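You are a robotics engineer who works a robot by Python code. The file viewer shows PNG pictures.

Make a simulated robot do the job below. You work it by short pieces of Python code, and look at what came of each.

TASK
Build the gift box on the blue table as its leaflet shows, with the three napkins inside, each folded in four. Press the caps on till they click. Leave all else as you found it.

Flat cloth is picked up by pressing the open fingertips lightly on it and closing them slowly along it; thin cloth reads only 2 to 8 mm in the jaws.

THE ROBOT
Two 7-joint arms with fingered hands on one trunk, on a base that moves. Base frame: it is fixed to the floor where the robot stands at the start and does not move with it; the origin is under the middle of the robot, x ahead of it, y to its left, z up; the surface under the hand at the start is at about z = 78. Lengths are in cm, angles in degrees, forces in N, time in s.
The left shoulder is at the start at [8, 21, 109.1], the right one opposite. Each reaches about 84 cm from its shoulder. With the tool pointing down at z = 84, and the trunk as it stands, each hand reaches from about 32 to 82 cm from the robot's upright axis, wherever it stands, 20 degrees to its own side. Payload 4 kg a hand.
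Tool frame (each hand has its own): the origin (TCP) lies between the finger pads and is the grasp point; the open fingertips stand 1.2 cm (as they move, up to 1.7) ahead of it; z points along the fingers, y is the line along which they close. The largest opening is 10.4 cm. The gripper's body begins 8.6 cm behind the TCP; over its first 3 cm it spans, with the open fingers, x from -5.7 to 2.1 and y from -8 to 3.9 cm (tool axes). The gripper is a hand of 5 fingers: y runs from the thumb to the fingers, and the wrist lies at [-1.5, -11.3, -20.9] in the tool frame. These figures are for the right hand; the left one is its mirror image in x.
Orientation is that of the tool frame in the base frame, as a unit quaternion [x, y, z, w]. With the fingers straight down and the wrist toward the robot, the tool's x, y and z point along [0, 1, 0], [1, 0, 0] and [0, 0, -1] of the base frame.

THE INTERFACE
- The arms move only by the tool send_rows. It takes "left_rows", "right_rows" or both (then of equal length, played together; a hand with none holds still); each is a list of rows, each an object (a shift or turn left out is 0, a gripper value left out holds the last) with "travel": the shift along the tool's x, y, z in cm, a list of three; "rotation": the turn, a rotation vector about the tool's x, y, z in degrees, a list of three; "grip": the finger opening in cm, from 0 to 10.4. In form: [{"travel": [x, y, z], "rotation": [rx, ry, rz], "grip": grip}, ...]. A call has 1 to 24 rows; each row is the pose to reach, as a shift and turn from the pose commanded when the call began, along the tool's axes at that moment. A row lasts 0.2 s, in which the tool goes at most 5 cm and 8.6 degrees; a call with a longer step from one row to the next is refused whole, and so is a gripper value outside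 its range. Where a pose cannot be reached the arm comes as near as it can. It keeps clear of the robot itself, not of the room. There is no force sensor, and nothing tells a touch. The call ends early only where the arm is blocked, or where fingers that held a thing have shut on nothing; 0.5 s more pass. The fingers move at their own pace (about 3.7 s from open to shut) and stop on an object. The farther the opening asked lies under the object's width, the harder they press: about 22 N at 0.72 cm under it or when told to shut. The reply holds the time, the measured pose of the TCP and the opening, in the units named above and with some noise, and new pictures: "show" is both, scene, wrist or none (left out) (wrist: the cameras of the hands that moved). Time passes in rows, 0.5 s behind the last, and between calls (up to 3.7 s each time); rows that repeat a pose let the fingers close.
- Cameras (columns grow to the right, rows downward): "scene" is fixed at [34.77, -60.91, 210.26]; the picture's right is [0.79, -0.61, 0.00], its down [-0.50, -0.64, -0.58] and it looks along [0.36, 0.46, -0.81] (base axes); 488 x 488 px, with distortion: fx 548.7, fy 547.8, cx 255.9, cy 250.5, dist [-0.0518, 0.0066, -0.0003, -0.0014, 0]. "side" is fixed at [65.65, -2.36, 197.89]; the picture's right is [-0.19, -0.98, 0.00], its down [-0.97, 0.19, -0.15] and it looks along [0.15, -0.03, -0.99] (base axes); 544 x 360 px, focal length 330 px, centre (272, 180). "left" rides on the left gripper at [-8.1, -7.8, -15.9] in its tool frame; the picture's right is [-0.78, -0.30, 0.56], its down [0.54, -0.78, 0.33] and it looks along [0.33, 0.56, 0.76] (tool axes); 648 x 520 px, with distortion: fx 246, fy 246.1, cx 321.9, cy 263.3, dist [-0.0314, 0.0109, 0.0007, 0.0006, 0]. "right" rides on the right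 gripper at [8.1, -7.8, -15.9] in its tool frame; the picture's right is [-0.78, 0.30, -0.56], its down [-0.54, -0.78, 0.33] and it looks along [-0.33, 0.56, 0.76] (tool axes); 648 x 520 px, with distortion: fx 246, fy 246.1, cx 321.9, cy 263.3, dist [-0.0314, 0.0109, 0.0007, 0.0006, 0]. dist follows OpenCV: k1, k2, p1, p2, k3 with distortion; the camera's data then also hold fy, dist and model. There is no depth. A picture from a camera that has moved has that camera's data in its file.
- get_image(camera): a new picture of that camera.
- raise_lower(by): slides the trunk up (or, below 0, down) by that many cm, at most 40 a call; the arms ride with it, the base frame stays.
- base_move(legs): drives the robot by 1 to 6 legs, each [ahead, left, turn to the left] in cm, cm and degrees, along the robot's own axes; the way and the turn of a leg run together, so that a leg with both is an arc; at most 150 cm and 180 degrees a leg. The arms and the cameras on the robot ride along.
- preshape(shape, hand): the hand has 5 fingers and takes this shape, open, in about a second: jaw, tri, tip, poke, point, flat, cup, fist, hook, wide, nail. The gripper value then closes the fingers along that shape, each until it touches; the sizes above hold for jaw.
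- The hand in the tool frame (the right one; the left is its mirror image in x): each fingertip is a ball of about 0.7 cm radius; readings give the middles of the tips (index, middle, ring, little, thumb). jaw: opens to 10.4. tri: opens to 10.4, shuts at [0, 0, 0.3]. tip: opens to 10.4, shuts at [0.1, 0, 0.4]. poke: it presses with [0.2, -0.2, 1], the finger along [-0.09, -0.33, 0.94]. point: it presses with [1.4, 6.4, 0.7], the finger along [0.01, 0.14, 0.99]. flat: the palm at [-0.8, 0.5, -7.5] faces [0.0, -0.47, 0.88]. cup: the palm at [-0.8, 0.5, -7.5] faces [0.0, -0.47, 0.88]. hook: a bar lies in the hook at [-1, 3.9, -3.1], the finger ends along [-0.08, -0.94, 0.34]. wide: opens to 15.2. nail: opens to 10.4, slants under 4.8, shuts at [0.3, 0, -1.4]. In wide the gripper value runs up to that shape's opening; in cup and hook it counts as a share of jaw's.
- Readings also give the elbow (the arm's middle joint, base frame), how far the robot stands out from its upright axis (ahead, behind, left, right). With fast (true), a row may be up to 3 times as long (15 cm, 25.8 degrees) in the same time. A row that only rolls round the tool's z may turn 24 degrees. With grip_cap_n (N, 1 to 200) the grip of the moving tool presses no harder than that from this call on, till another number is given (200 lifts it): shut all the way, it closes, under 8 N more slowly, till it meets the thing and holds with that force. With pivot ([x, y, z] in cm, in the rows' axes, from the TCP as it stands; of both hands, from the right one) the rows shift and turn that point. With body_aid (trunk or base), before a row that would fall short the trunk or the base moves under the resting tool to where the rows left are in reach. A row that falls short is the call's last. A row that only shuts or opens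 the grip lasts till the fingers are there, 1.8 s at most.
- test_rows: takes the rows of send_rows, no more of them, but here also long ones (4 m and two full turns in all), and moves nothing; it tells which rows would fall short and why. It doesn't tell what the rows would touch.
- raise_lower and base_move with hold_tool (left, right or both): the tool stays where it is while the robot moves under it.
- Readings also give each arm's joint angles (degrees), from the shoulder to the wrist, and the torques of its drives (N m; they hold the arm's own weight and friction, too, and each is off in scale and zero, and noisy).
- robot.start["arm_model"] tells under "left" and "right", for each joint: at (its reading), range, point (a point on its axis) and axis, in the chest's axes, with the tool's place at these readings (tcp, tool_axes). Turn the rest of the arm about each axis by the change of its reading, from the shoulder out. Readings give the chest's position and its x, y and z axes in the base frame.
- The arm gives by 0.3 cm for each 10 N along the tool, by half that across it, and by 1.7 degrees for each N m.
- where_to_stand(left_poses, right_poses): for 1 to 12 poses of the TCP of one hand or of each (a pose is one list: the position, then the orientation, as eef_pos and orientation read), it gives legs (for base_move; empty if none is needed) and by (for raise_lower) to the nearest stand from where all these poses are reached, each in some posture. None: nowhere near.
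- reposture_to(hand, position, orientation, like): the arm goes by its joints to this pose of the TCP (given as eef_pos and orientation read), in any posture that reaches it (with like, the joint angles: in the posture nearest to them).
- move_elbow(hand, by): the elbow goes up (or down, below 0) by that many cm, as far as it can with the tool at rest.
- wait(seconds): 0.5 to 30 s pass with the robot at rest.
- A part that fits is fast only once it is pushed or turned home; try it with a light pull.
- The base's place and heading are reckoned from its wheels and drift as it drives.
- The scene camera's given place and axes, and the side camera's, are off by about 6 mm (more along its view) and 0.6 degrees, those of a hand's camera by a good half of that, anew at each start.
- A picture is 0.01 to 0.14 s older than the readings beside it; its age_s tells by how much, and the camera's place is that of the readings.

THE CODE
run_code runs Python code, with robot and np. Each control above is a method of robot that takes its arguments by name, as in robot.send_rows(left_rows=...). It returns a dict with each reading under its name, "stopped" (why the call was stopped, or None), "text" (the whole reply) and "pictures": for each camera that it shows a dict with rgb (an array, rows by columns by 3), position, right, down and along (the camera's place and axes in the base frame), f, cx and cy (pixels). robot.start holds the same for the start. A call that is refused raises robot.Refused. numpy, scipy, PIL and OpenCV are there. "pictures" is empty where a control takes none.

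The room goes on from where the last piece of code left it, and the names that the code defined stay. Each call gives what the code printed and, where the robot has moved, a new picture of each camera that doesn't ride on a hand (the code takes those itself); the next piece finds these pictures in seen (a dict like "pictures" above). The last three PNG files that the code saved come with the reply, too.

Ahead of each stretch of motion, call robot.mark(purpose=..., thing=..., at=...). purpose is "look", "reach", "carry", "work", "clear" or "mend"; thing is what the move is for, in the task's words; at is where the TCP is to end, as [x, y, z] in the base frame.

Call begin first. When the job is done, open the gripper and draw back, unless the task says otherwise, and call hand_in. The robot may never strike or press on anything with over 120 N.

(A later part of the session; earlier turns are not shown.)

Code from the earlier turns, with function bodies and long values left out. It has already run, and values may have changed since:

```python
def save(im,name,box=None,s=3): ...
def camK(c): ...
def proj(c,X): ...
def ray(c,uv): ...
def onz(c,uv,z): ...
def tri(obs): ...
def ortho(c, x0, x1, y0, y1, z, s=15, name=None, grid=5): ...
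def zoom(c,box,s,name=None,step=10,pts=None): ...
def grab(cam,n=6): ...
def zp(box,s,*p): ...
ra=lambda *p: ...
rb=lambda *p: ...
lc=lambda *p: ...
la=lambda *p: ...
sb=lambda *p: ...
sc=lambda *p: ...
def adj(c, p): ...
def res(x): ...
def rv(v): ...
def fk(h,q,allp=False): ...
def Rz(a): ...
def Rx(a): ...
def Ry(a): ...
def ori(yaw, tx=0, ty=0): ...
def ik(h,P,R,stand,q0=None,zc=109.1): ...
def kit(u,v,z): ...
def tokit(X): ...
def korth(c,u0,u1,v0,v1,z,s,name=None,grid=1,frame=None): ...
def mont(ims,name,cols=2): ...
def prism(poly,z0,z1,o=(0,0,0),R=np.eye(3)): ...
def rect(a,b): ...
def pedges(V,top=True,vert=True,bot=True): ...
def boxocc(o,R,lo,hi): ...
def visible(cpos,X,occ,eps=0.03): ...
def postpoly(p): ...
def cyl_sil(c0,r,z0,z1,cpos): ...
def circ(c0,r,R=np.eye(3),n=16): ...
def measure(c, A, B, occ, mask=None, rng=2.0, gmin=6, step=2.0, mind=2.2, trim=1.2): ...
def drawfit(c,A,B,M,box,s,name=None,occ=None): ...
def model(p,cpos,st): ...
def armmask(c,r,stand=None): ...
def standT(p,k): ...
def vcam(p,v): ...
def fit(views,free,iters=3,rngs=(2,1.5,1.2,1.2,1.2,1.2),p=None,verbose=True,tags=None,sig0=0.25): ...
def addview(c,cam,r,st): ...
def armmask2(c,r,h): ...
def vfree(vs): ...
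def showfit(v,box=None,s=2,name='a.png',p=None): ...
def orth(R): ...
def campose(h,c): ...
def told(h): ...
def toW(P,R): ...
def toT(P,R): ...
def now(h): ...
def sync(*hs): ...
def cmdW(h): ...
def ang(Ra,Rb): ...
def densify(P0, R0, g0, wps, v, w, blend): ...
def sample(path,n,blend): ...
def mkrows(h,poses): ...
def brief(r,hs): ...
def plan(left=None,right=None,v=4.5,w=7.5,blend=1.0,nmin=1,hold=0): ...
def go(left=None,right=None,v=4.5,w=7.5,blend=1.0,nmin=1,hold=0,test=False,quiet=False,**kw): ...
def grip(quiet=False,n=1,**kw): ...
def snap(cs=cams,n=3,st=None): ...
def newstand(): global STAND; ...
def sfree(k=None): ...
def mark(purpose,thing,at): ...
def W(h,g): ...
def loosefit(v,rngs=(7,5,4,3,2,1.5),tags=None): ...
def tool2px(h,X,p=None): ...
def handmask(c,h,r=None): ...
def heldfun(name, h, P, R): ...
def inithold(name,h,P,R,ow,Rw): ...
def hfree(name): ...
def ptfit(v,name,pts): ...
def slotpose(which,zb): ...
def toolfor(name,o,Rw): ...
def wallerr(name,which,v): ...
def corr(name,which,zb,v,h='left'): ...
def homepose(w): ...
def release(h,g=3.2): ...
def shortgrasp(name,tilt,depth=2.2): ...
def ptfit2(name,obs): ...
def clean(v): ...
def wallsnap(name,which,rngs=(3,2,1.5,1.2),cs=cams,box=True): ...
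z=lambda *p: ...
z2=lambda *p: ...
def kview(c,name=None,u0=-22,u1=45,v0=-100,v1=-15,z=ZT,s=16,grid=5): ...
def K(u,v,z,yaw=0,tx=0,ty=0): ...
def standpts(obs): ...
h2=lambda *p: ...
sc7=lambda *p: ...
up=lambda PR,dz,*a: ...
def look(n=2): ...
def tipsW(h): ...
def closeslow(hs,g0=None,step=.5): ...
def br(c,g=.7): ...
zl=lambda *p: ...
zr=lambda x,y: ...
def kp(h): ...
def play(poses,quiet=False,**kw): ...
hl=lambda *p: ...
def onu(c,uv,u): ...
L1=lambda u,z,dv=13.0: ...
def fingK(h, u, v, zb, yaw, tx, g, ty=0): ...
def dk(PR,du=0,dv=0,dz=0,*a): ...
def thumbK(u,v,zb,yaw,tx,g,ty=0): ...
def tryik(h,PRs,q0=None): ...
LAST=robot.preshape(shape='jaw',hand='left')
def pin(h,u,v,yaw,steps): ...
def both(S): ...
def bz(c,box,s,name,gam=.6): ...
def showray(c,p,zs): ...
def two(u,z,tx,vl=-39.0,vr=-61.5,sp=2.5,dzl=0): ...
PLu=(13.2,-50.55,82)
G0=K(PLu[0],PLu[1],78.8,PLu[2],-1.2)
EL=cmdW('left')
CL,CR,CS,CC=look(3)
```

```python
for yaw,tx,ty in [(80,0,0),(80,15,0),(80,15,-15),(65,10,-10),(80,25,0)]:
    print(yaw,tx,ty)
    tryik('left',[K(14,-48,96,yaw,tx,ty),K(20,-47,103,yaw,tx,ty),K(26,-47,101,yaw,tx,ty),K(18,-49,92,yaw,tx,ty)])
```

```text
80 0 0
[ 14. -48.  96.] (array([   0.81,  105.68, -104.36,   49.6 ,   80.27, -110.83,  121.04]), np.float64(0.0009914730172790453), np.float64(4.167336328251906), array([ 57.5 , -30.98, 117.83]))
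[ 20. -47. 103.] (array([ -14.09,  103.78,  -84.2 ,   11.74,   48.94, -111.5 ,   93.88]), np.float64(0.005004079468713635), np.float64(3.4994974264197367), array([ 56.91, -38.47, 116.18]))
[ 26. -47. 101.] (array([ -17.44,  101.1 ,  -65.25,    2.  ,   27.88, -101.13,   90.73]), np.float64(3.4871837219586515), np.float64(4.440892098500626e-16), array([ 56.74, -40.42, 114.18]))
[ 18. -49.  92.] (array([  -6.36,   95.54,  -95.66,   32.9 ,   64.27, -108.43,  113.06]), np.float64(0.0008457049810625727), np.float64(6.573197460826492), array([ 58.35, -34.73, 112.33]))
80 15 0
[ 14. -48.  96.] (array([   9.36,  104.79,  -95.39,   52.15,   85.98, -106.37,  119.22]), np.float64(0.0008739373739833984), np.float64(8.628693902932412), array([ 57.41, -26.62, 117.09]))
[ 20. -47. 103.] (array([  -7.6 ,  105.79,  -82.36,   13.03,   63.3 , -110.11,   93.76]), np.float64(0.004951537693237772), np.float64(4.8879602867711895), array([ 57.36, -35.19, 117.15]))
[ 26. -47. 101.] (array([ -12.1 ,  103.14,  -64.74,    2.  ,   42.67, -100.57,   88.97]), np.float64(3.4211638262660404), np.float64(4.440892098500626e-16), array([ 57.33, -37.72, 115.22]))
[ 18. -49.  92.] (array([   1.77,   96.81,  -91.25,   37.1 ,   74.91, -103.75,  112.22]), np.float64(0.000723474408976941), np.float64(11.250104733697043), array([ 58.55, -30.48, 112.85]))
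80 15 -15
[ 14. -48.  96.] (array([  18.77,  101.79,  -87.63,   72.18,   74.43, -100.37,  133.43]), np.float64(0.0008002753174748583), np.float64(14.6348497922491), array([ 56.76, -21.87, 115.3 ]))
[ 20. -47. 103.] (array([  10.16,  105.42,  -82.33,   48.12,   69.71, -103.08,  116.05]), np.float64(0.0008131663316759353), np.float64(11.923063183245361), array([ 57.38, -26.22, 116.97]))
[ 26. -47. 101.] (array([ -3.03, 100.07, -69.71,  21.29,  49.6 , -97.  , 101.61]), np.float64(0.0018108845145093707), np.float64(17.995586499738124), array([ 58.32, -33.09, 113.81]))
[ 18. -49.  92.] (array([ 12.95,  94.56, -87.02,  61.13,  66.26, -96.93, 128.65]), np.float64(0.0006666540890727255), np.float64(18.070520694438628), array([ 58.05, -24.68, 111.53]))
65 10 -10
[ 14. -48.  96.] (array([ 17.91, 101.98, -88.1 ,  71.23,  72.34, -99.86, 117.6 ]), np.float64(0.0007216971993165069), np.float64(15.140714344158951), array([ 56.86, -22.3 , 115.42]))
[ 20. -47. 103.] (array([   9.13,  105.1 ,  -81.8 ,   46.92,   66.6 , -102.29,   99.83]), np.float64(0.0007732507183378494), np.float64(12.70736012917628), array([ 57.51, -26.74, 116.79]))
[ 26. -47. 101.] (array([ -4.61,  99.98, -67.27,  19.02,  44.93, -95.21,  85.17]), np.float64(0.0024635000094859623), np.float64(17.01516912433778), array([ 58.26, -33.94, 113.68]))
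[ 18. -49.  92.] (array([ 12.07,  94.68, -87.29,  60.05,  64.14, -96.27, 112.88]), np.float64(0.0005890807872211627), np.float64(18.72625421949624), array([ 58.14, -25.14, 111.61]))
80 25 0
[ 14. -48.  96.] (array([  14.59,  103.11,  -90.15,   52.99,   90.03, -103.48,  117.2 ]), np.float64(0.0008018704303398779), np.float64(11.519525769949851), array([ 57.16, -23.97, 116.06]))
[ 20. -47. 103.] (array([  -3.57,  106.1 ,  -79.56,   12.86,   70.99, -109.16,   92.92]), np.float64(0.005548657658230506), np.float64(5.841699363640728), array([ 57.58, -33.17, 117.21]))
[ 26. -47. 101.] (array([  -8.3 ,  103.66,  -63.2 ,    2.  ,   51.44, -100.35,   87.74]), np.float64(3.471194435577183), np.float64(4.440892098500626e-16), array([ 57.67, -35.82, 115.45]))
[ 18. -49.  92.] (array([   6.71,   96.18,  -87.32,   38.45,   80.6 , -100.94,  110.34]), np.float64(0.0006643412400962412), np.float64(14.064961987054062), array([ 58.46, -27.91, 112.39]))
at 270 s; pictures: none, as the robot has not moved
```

```python
wps=[K(13.5,-49.5,95,80,8,-10)+(0,2.5),K(18,-48,104,78,12,-16)+(0,2.5),K(24,-47,104,78,12,-18)+(0,2)]
o=go(left=wps,test=True)
if 'every row' in o['text']:
    mark('mend','red napkin',wps[-1][0])
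    r=go(left=wps)
    CL,CR,CS,CC=look(3)
    bz(CL,(200,150,560,510),3,'s1.png')
    bz(CR,(0,0,400,330),2.5,'s2.png')
    zoom(CC,(290,300,470,488),5,'s3.png')
```

```text
11 rows; every row is in reach
left fingertips at the last pose, as now bent (base frame): [[89.9, -44.0, 103.8], [88.5, -43.8, 103.4], [86.7, -43.7, 103.3], [85.1, -42.8, 104.0], [88.9, -45.2, 104.3]]
t=272.4 stopped=None
 left: uvz=[ 24.   -47.02 104.11] err=[-0.   -0.02  0.11] open=0.44 q=[5, 109, -89, 38, 71, -98, 111]
at 273 s; pictures: scene, side, s1.png, s2.png, s3.png
```

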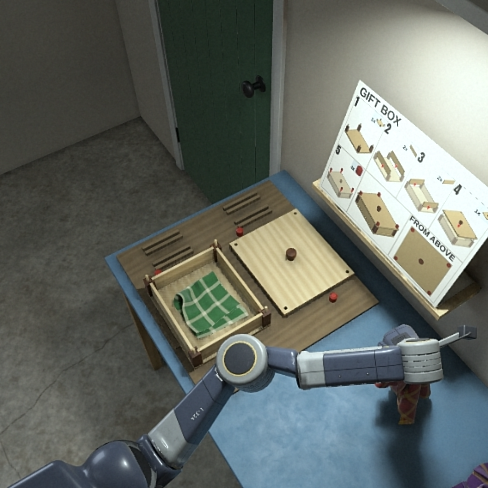

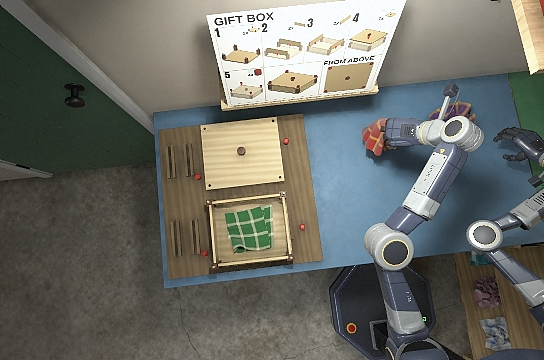

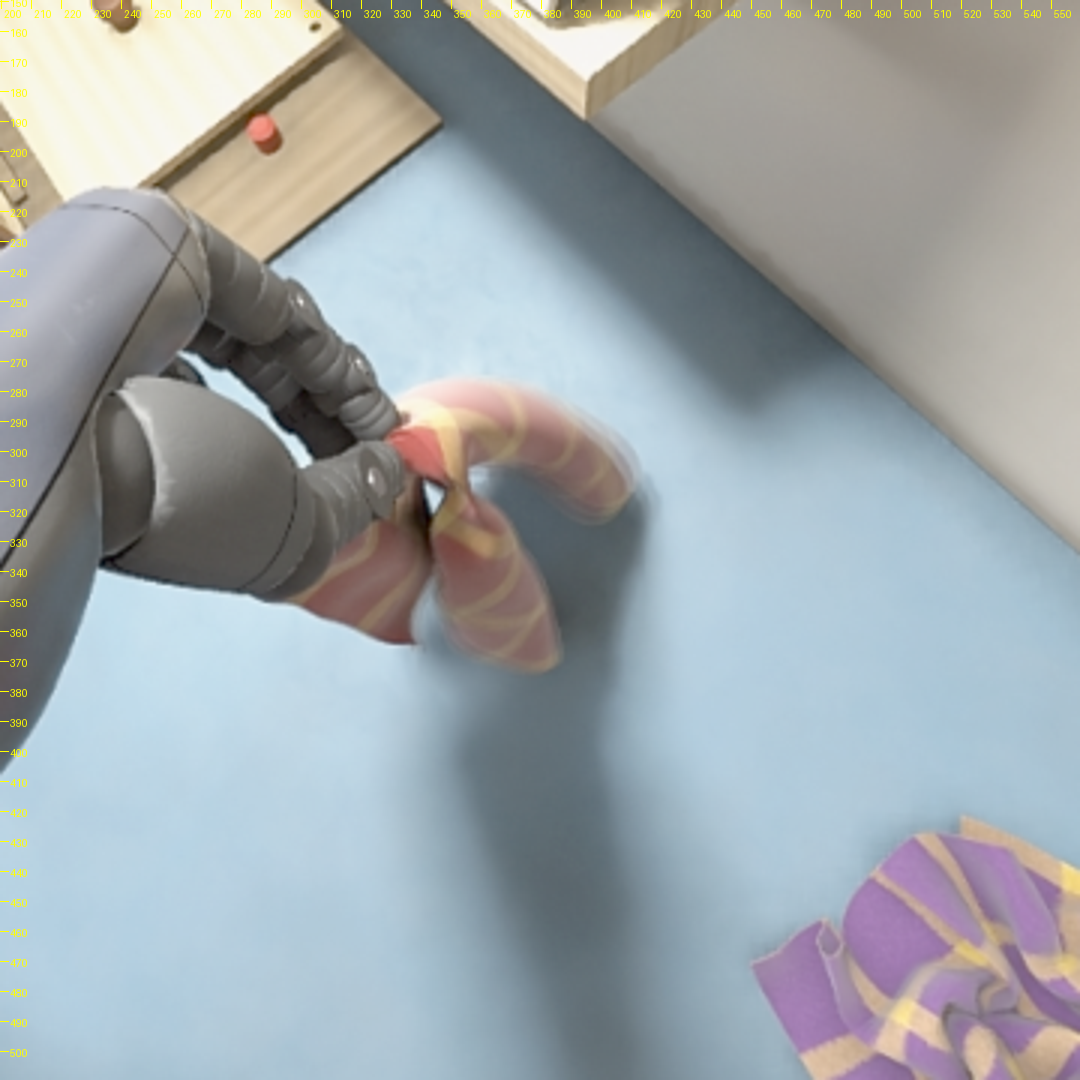

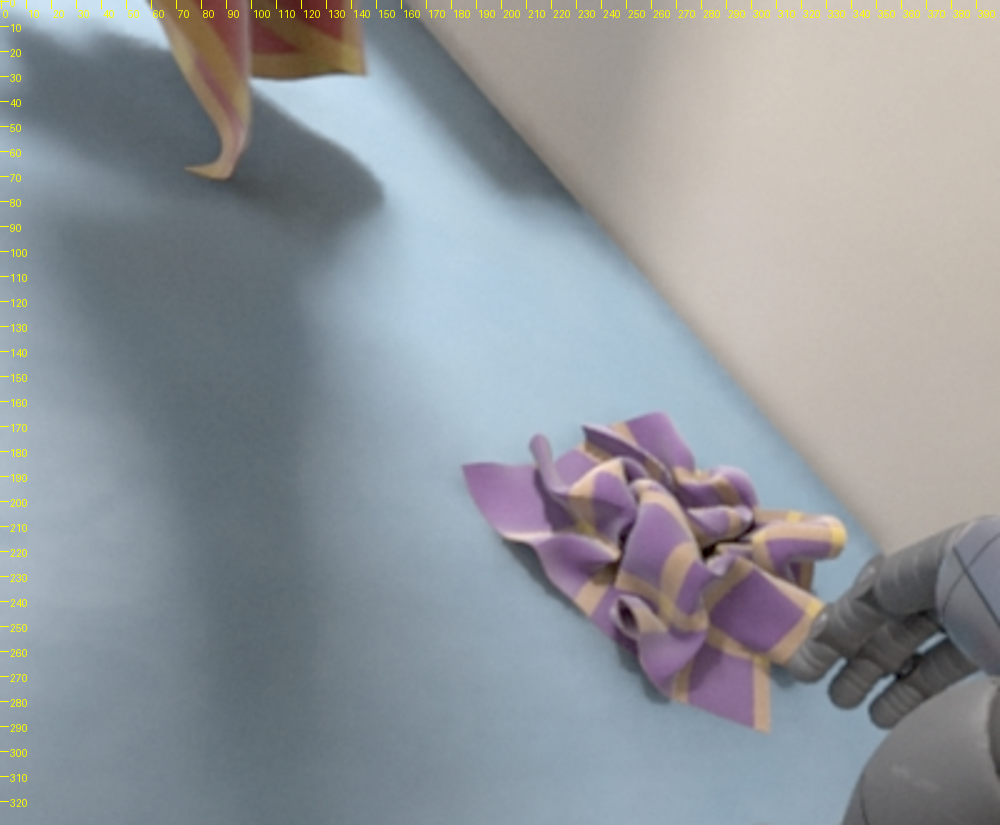

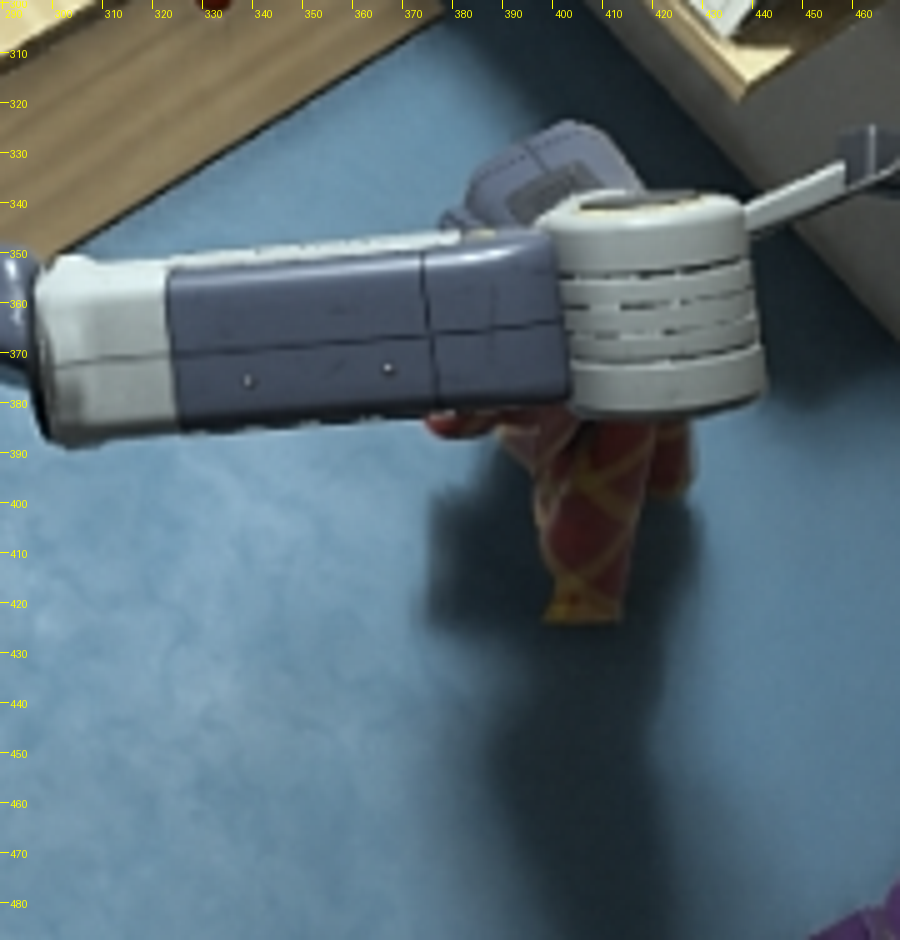

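```python
wps=[K(20,-47.5,102,78,12,-14)+(0,2.5),K(12,-49,97.5,80,10,-8)+(0,2.5),K(4,-50,95.5,82,8,-3)+(0,2.5)]
r=go(left=wps)
CL,CR,CS,CC=look(3)
bz(CL,(200,130,600,520),2.7,'s1.png')
mont([kview(c,None,-10,32,-70,-30,78.2,22,2) for c in (CS,CC)],'s3.png',2)
```

```text
t=277.6 stopped=None
 left: uvz=[  3.93 -49.99  95.52] err=[-0.07  0.01  0.02] open=0.44 q=[14, 111, -94, 82, 93, -112, 147]
at 278 s; pictures: scene, side, s1.png, s3.png
```

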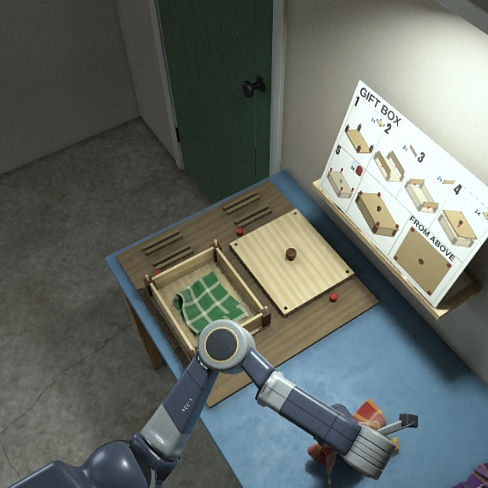

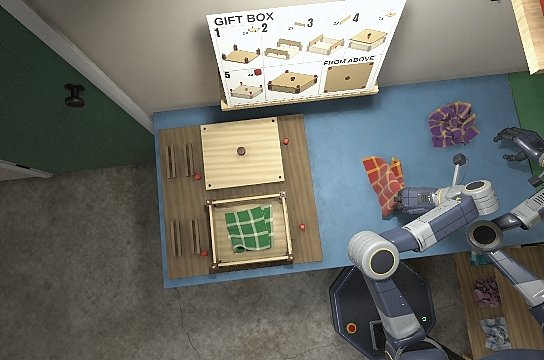

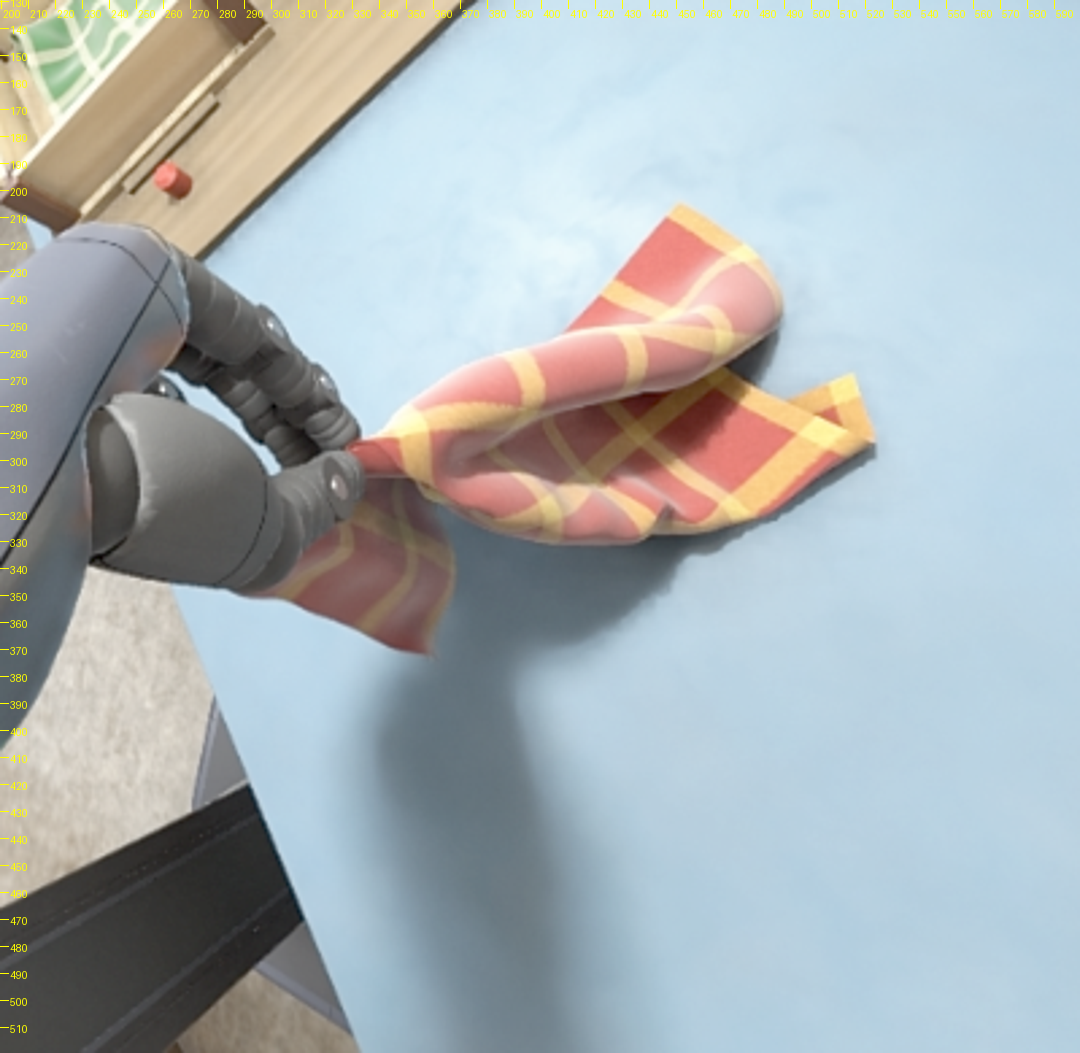

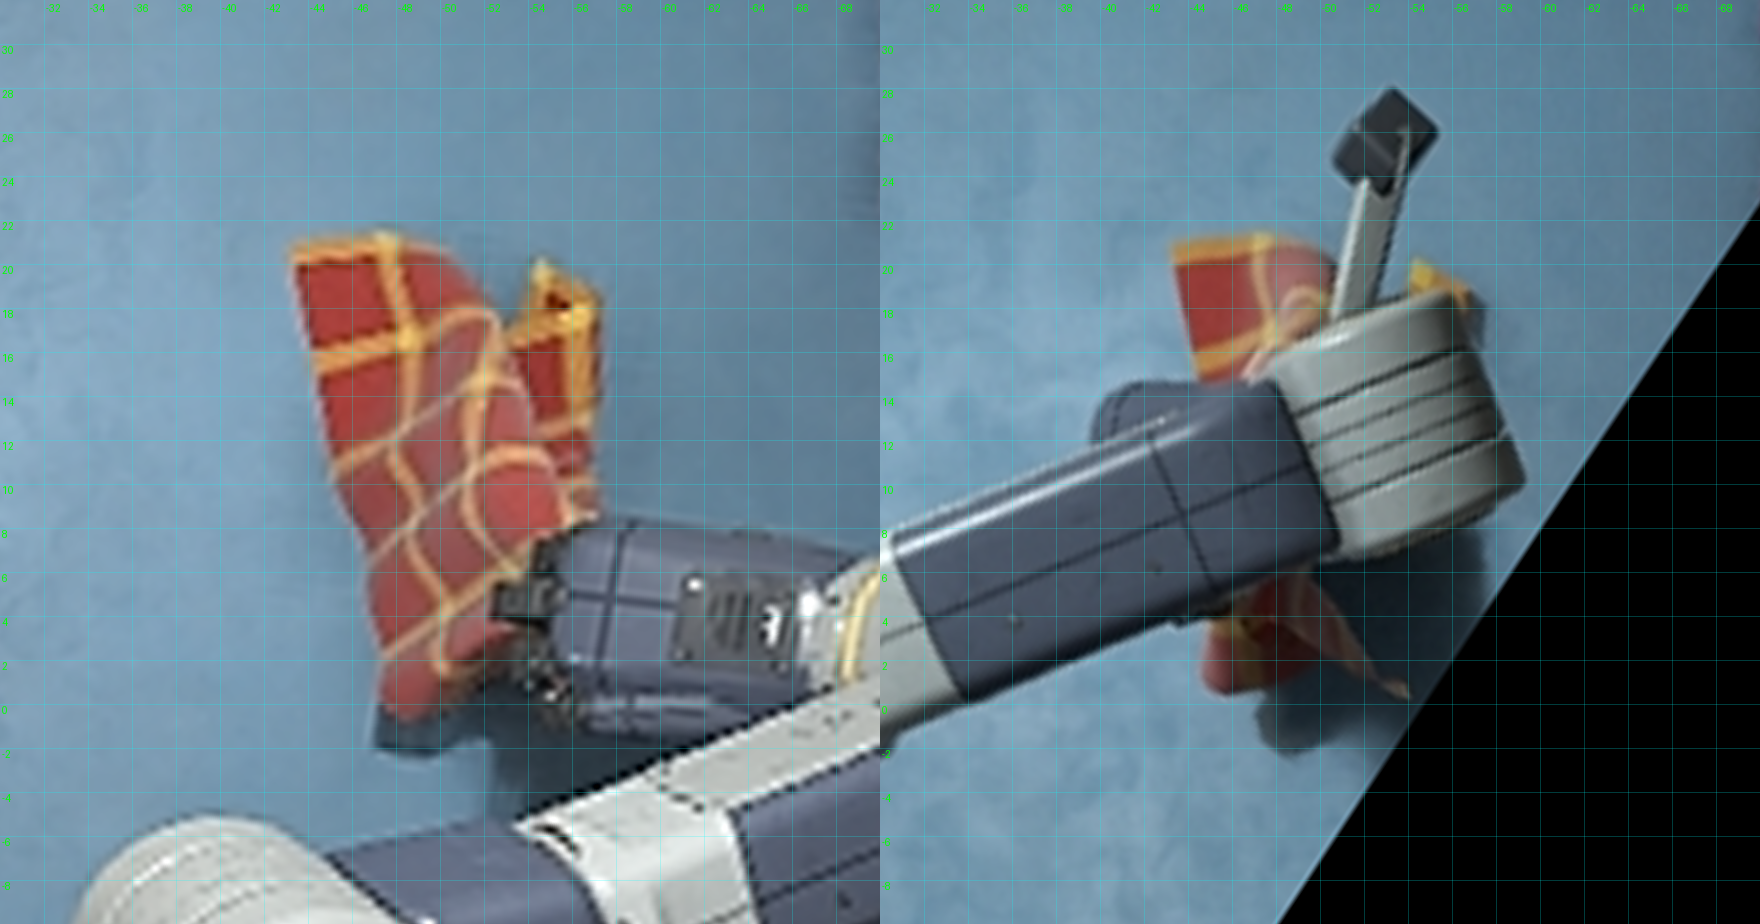

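```python
CL,CR,CS,CC=look(6)
bz(CC,(290,385,410,488),9,'s1.png');bz(CS,(350,145,440,230),12,'s2.png');bz(CL,(260,270,400,400),7,'s3.png')
```

```text
at 278 s; pictures: s1.png, s2.png, s3.png
```

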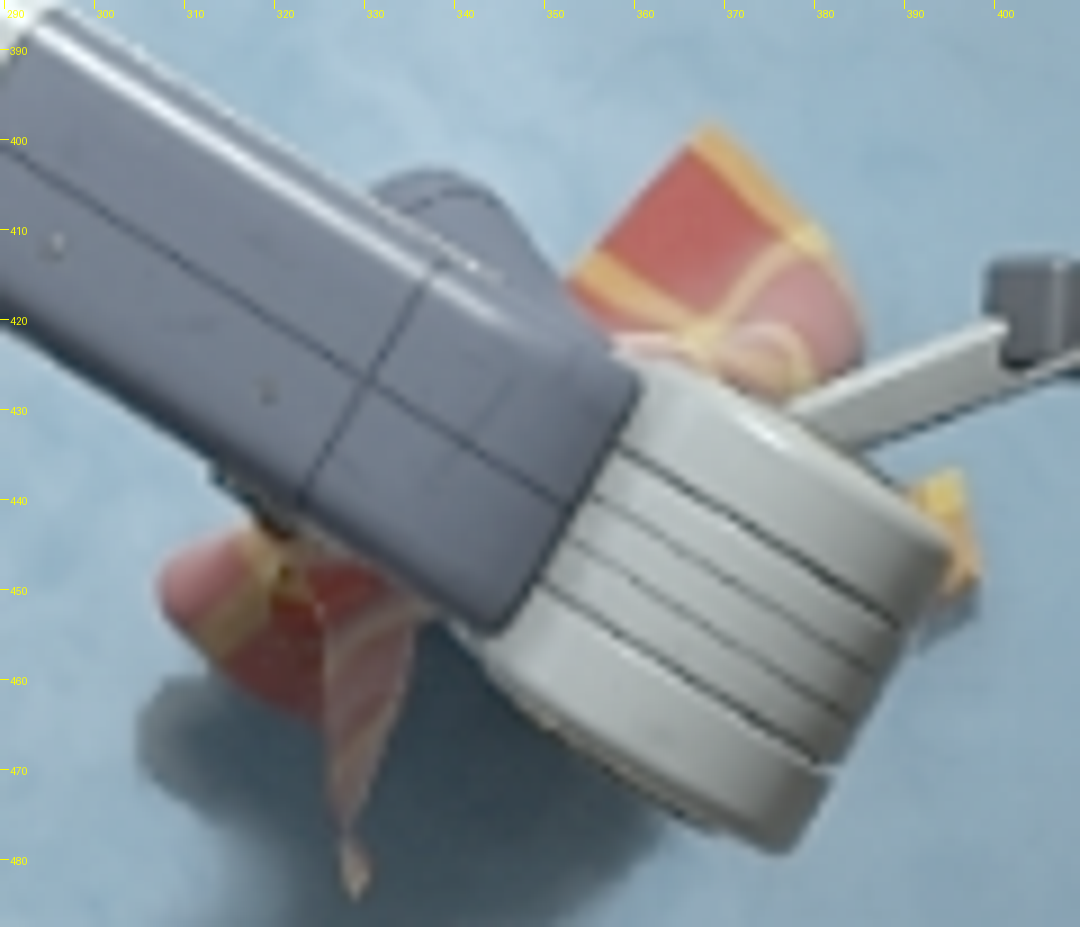

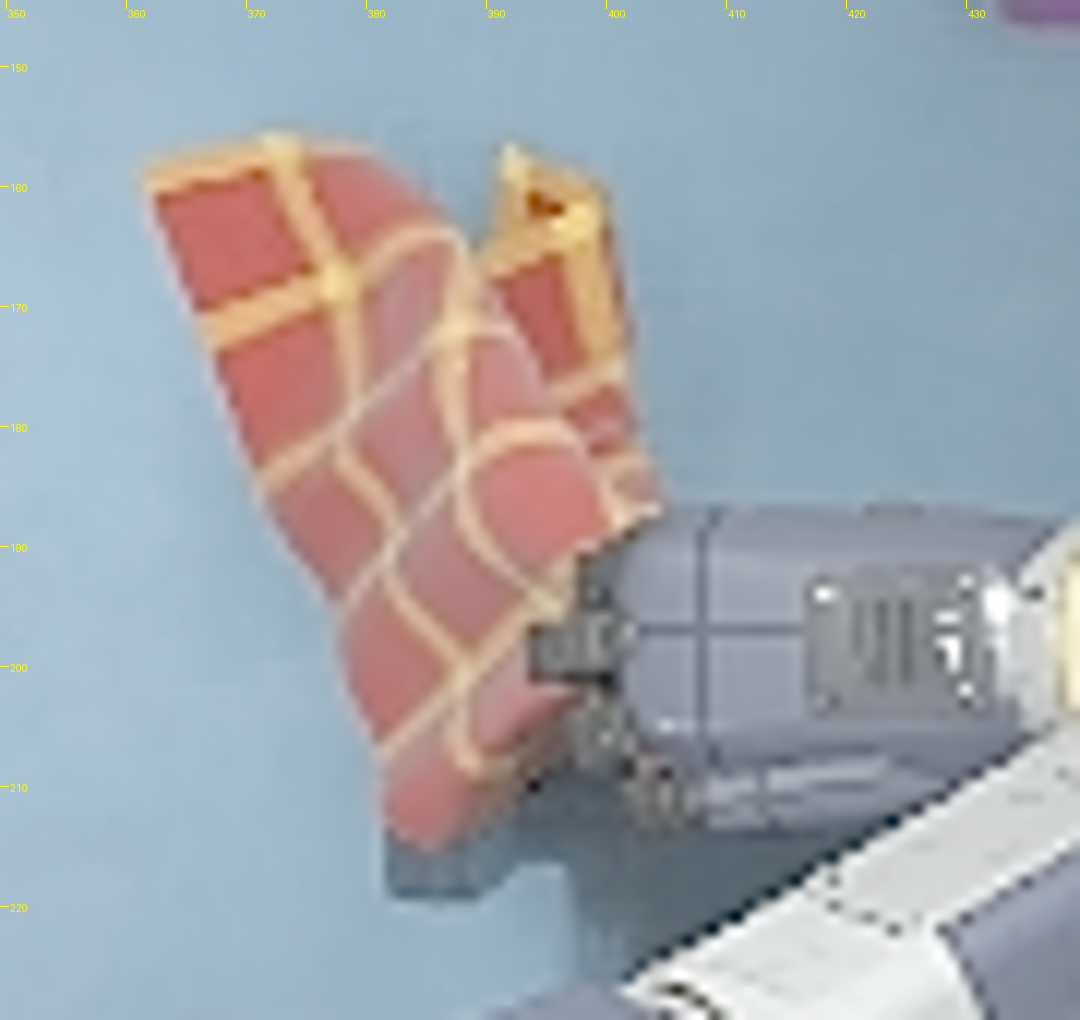

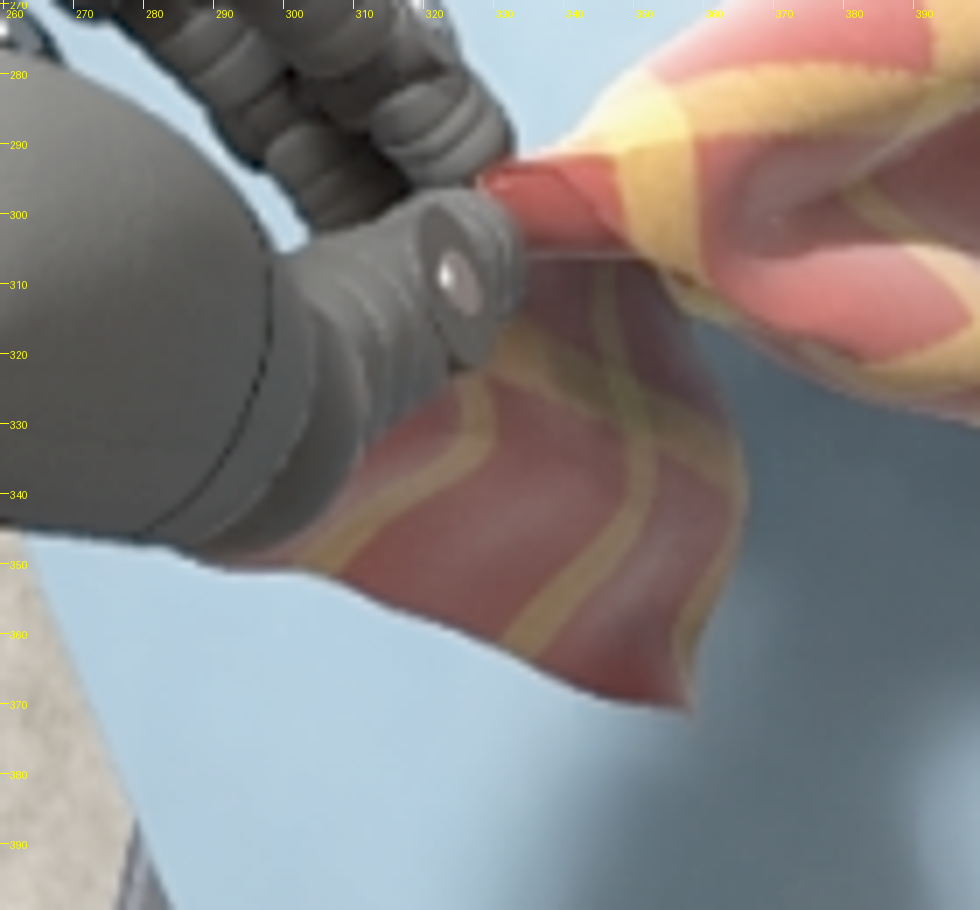

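```python
for a,b in [((CL,(358,371)),(CC,(329,484))),((CS,(385,215)),(CC,(307,450)))]:
    X,e=tri([a,b]); print(tokit(X).round(2),e)
wps=[K(6,-50,92,82,6,-3)+(0,2),K(10,-50,87,82,4,-3)+(0,2),K(13,-50,82.5,82,2,-3)+(0,2)]
r=go(left=wps)
CL,CR,CS,CC=look(3)
bz(CL,(180,130,580,520),2.7,'s1.png')
mont([kview(c,None,-10,32,-70,-30,78.2,22,2) for c in (CS,CC)],'s3.png',2)
```

```text
[ -0.96 -54.48  84.07] [0.18, 0.18]
[ -0.73 -46.15  84.47] [0.0, 0.0]
t=280.2 stopped=None
 left: uvz=[ 13.01 -50.04  82.56] err=[ 0.01 -0.04  0.06] open=0.44 q=[0, 96, -113, 57, 82, -98, 138]
at 280 s; pictures: scene, side, s1.png, s3.png
```

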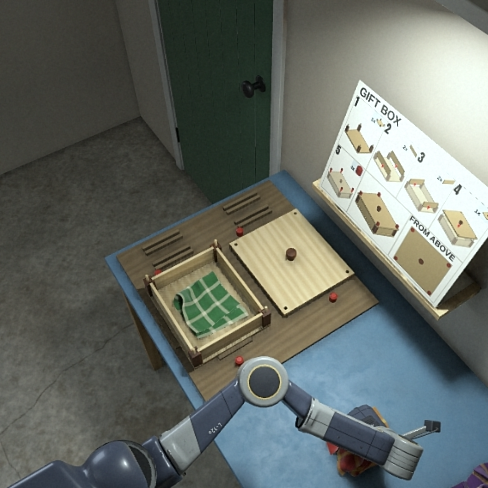

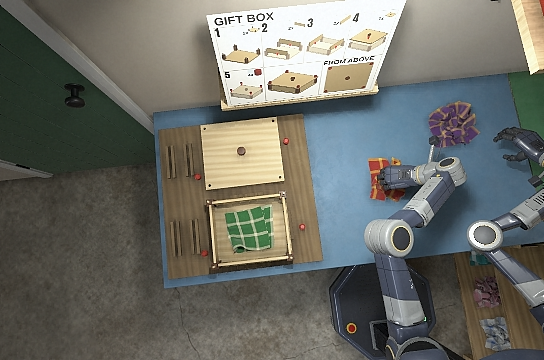

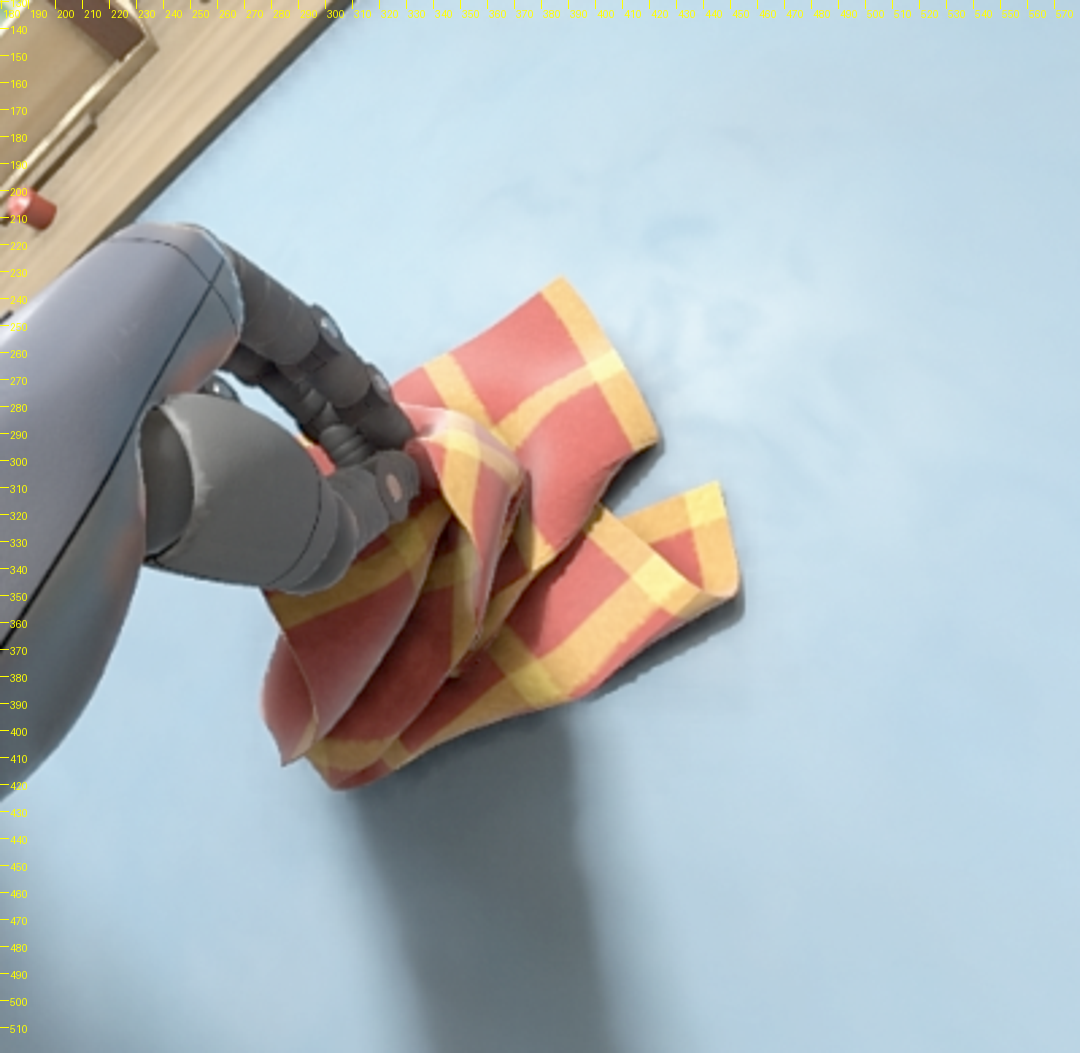

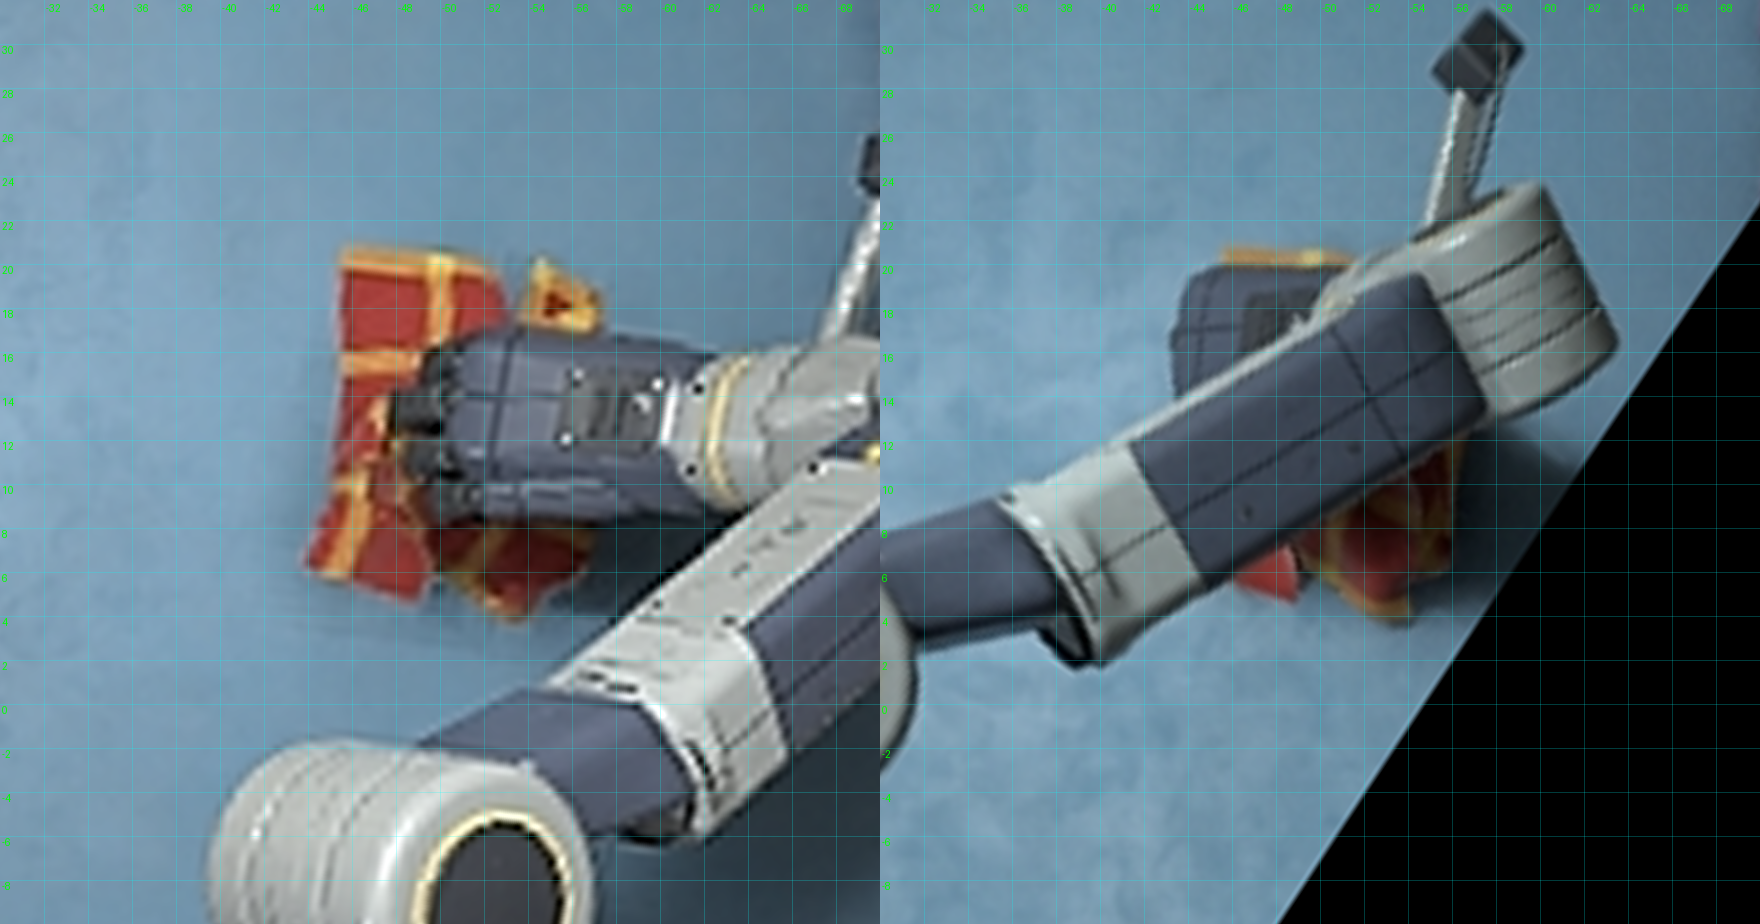

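```python
EL=cmdW('left')
mark('mend','red napkin',kit(3,-38,88))
r=play({'left':[toT(*dk(EL,0,0,z))+(g,) for z,g in ((0,1.0),(0,2.0),(.5,3.0),(1.5,3.6))]})
r=go(left=[dk(EL,0,0,5,4,2),K(8,-43,90,35,-5)+(4,),K(4,-37,88,-15,-10)+(4,)],right=[K(17,-88,88,20,-10)+(4,),K(12,-80,89,20,-10)+(4,),K(3,-64,88,15,-10)+(4,)])
CL,CR,CS,CC=look(4)
bz(CL,(340,100,600,360),4.2,'s1.png');bz(CR,(60,120,320,380),4.2,'s2.png')
mont([kview(c,None,0,24,-62,-38,79,36,2) for c in (CS,CC)],'s3.png',2)
```

```text
t=282.1 stopped=None
 left: uvz=[ 13.04 -50.02  84.08] err=[ 0.04 -0.02  0.08] open=3.55 q=[1, 98, -112, 58, 82, -100, 137]
t=286.5 stopped=None
 left: uvz=[  3.86 -36.97  88.06] err=[-0.14  0.03  0.06] open=4.0 q=[71, 100, -100, 118, 58, -40, 52]
 right: uvz=[  3.02 -64.01  88.07] err=[ 0.02 -0.01  0.07] open=3.96 q=[-75, 54, 70, 117, -32, -84, -35]
at 286 s; pictures: scene, side, s1.png, s2.png, s3.png
```

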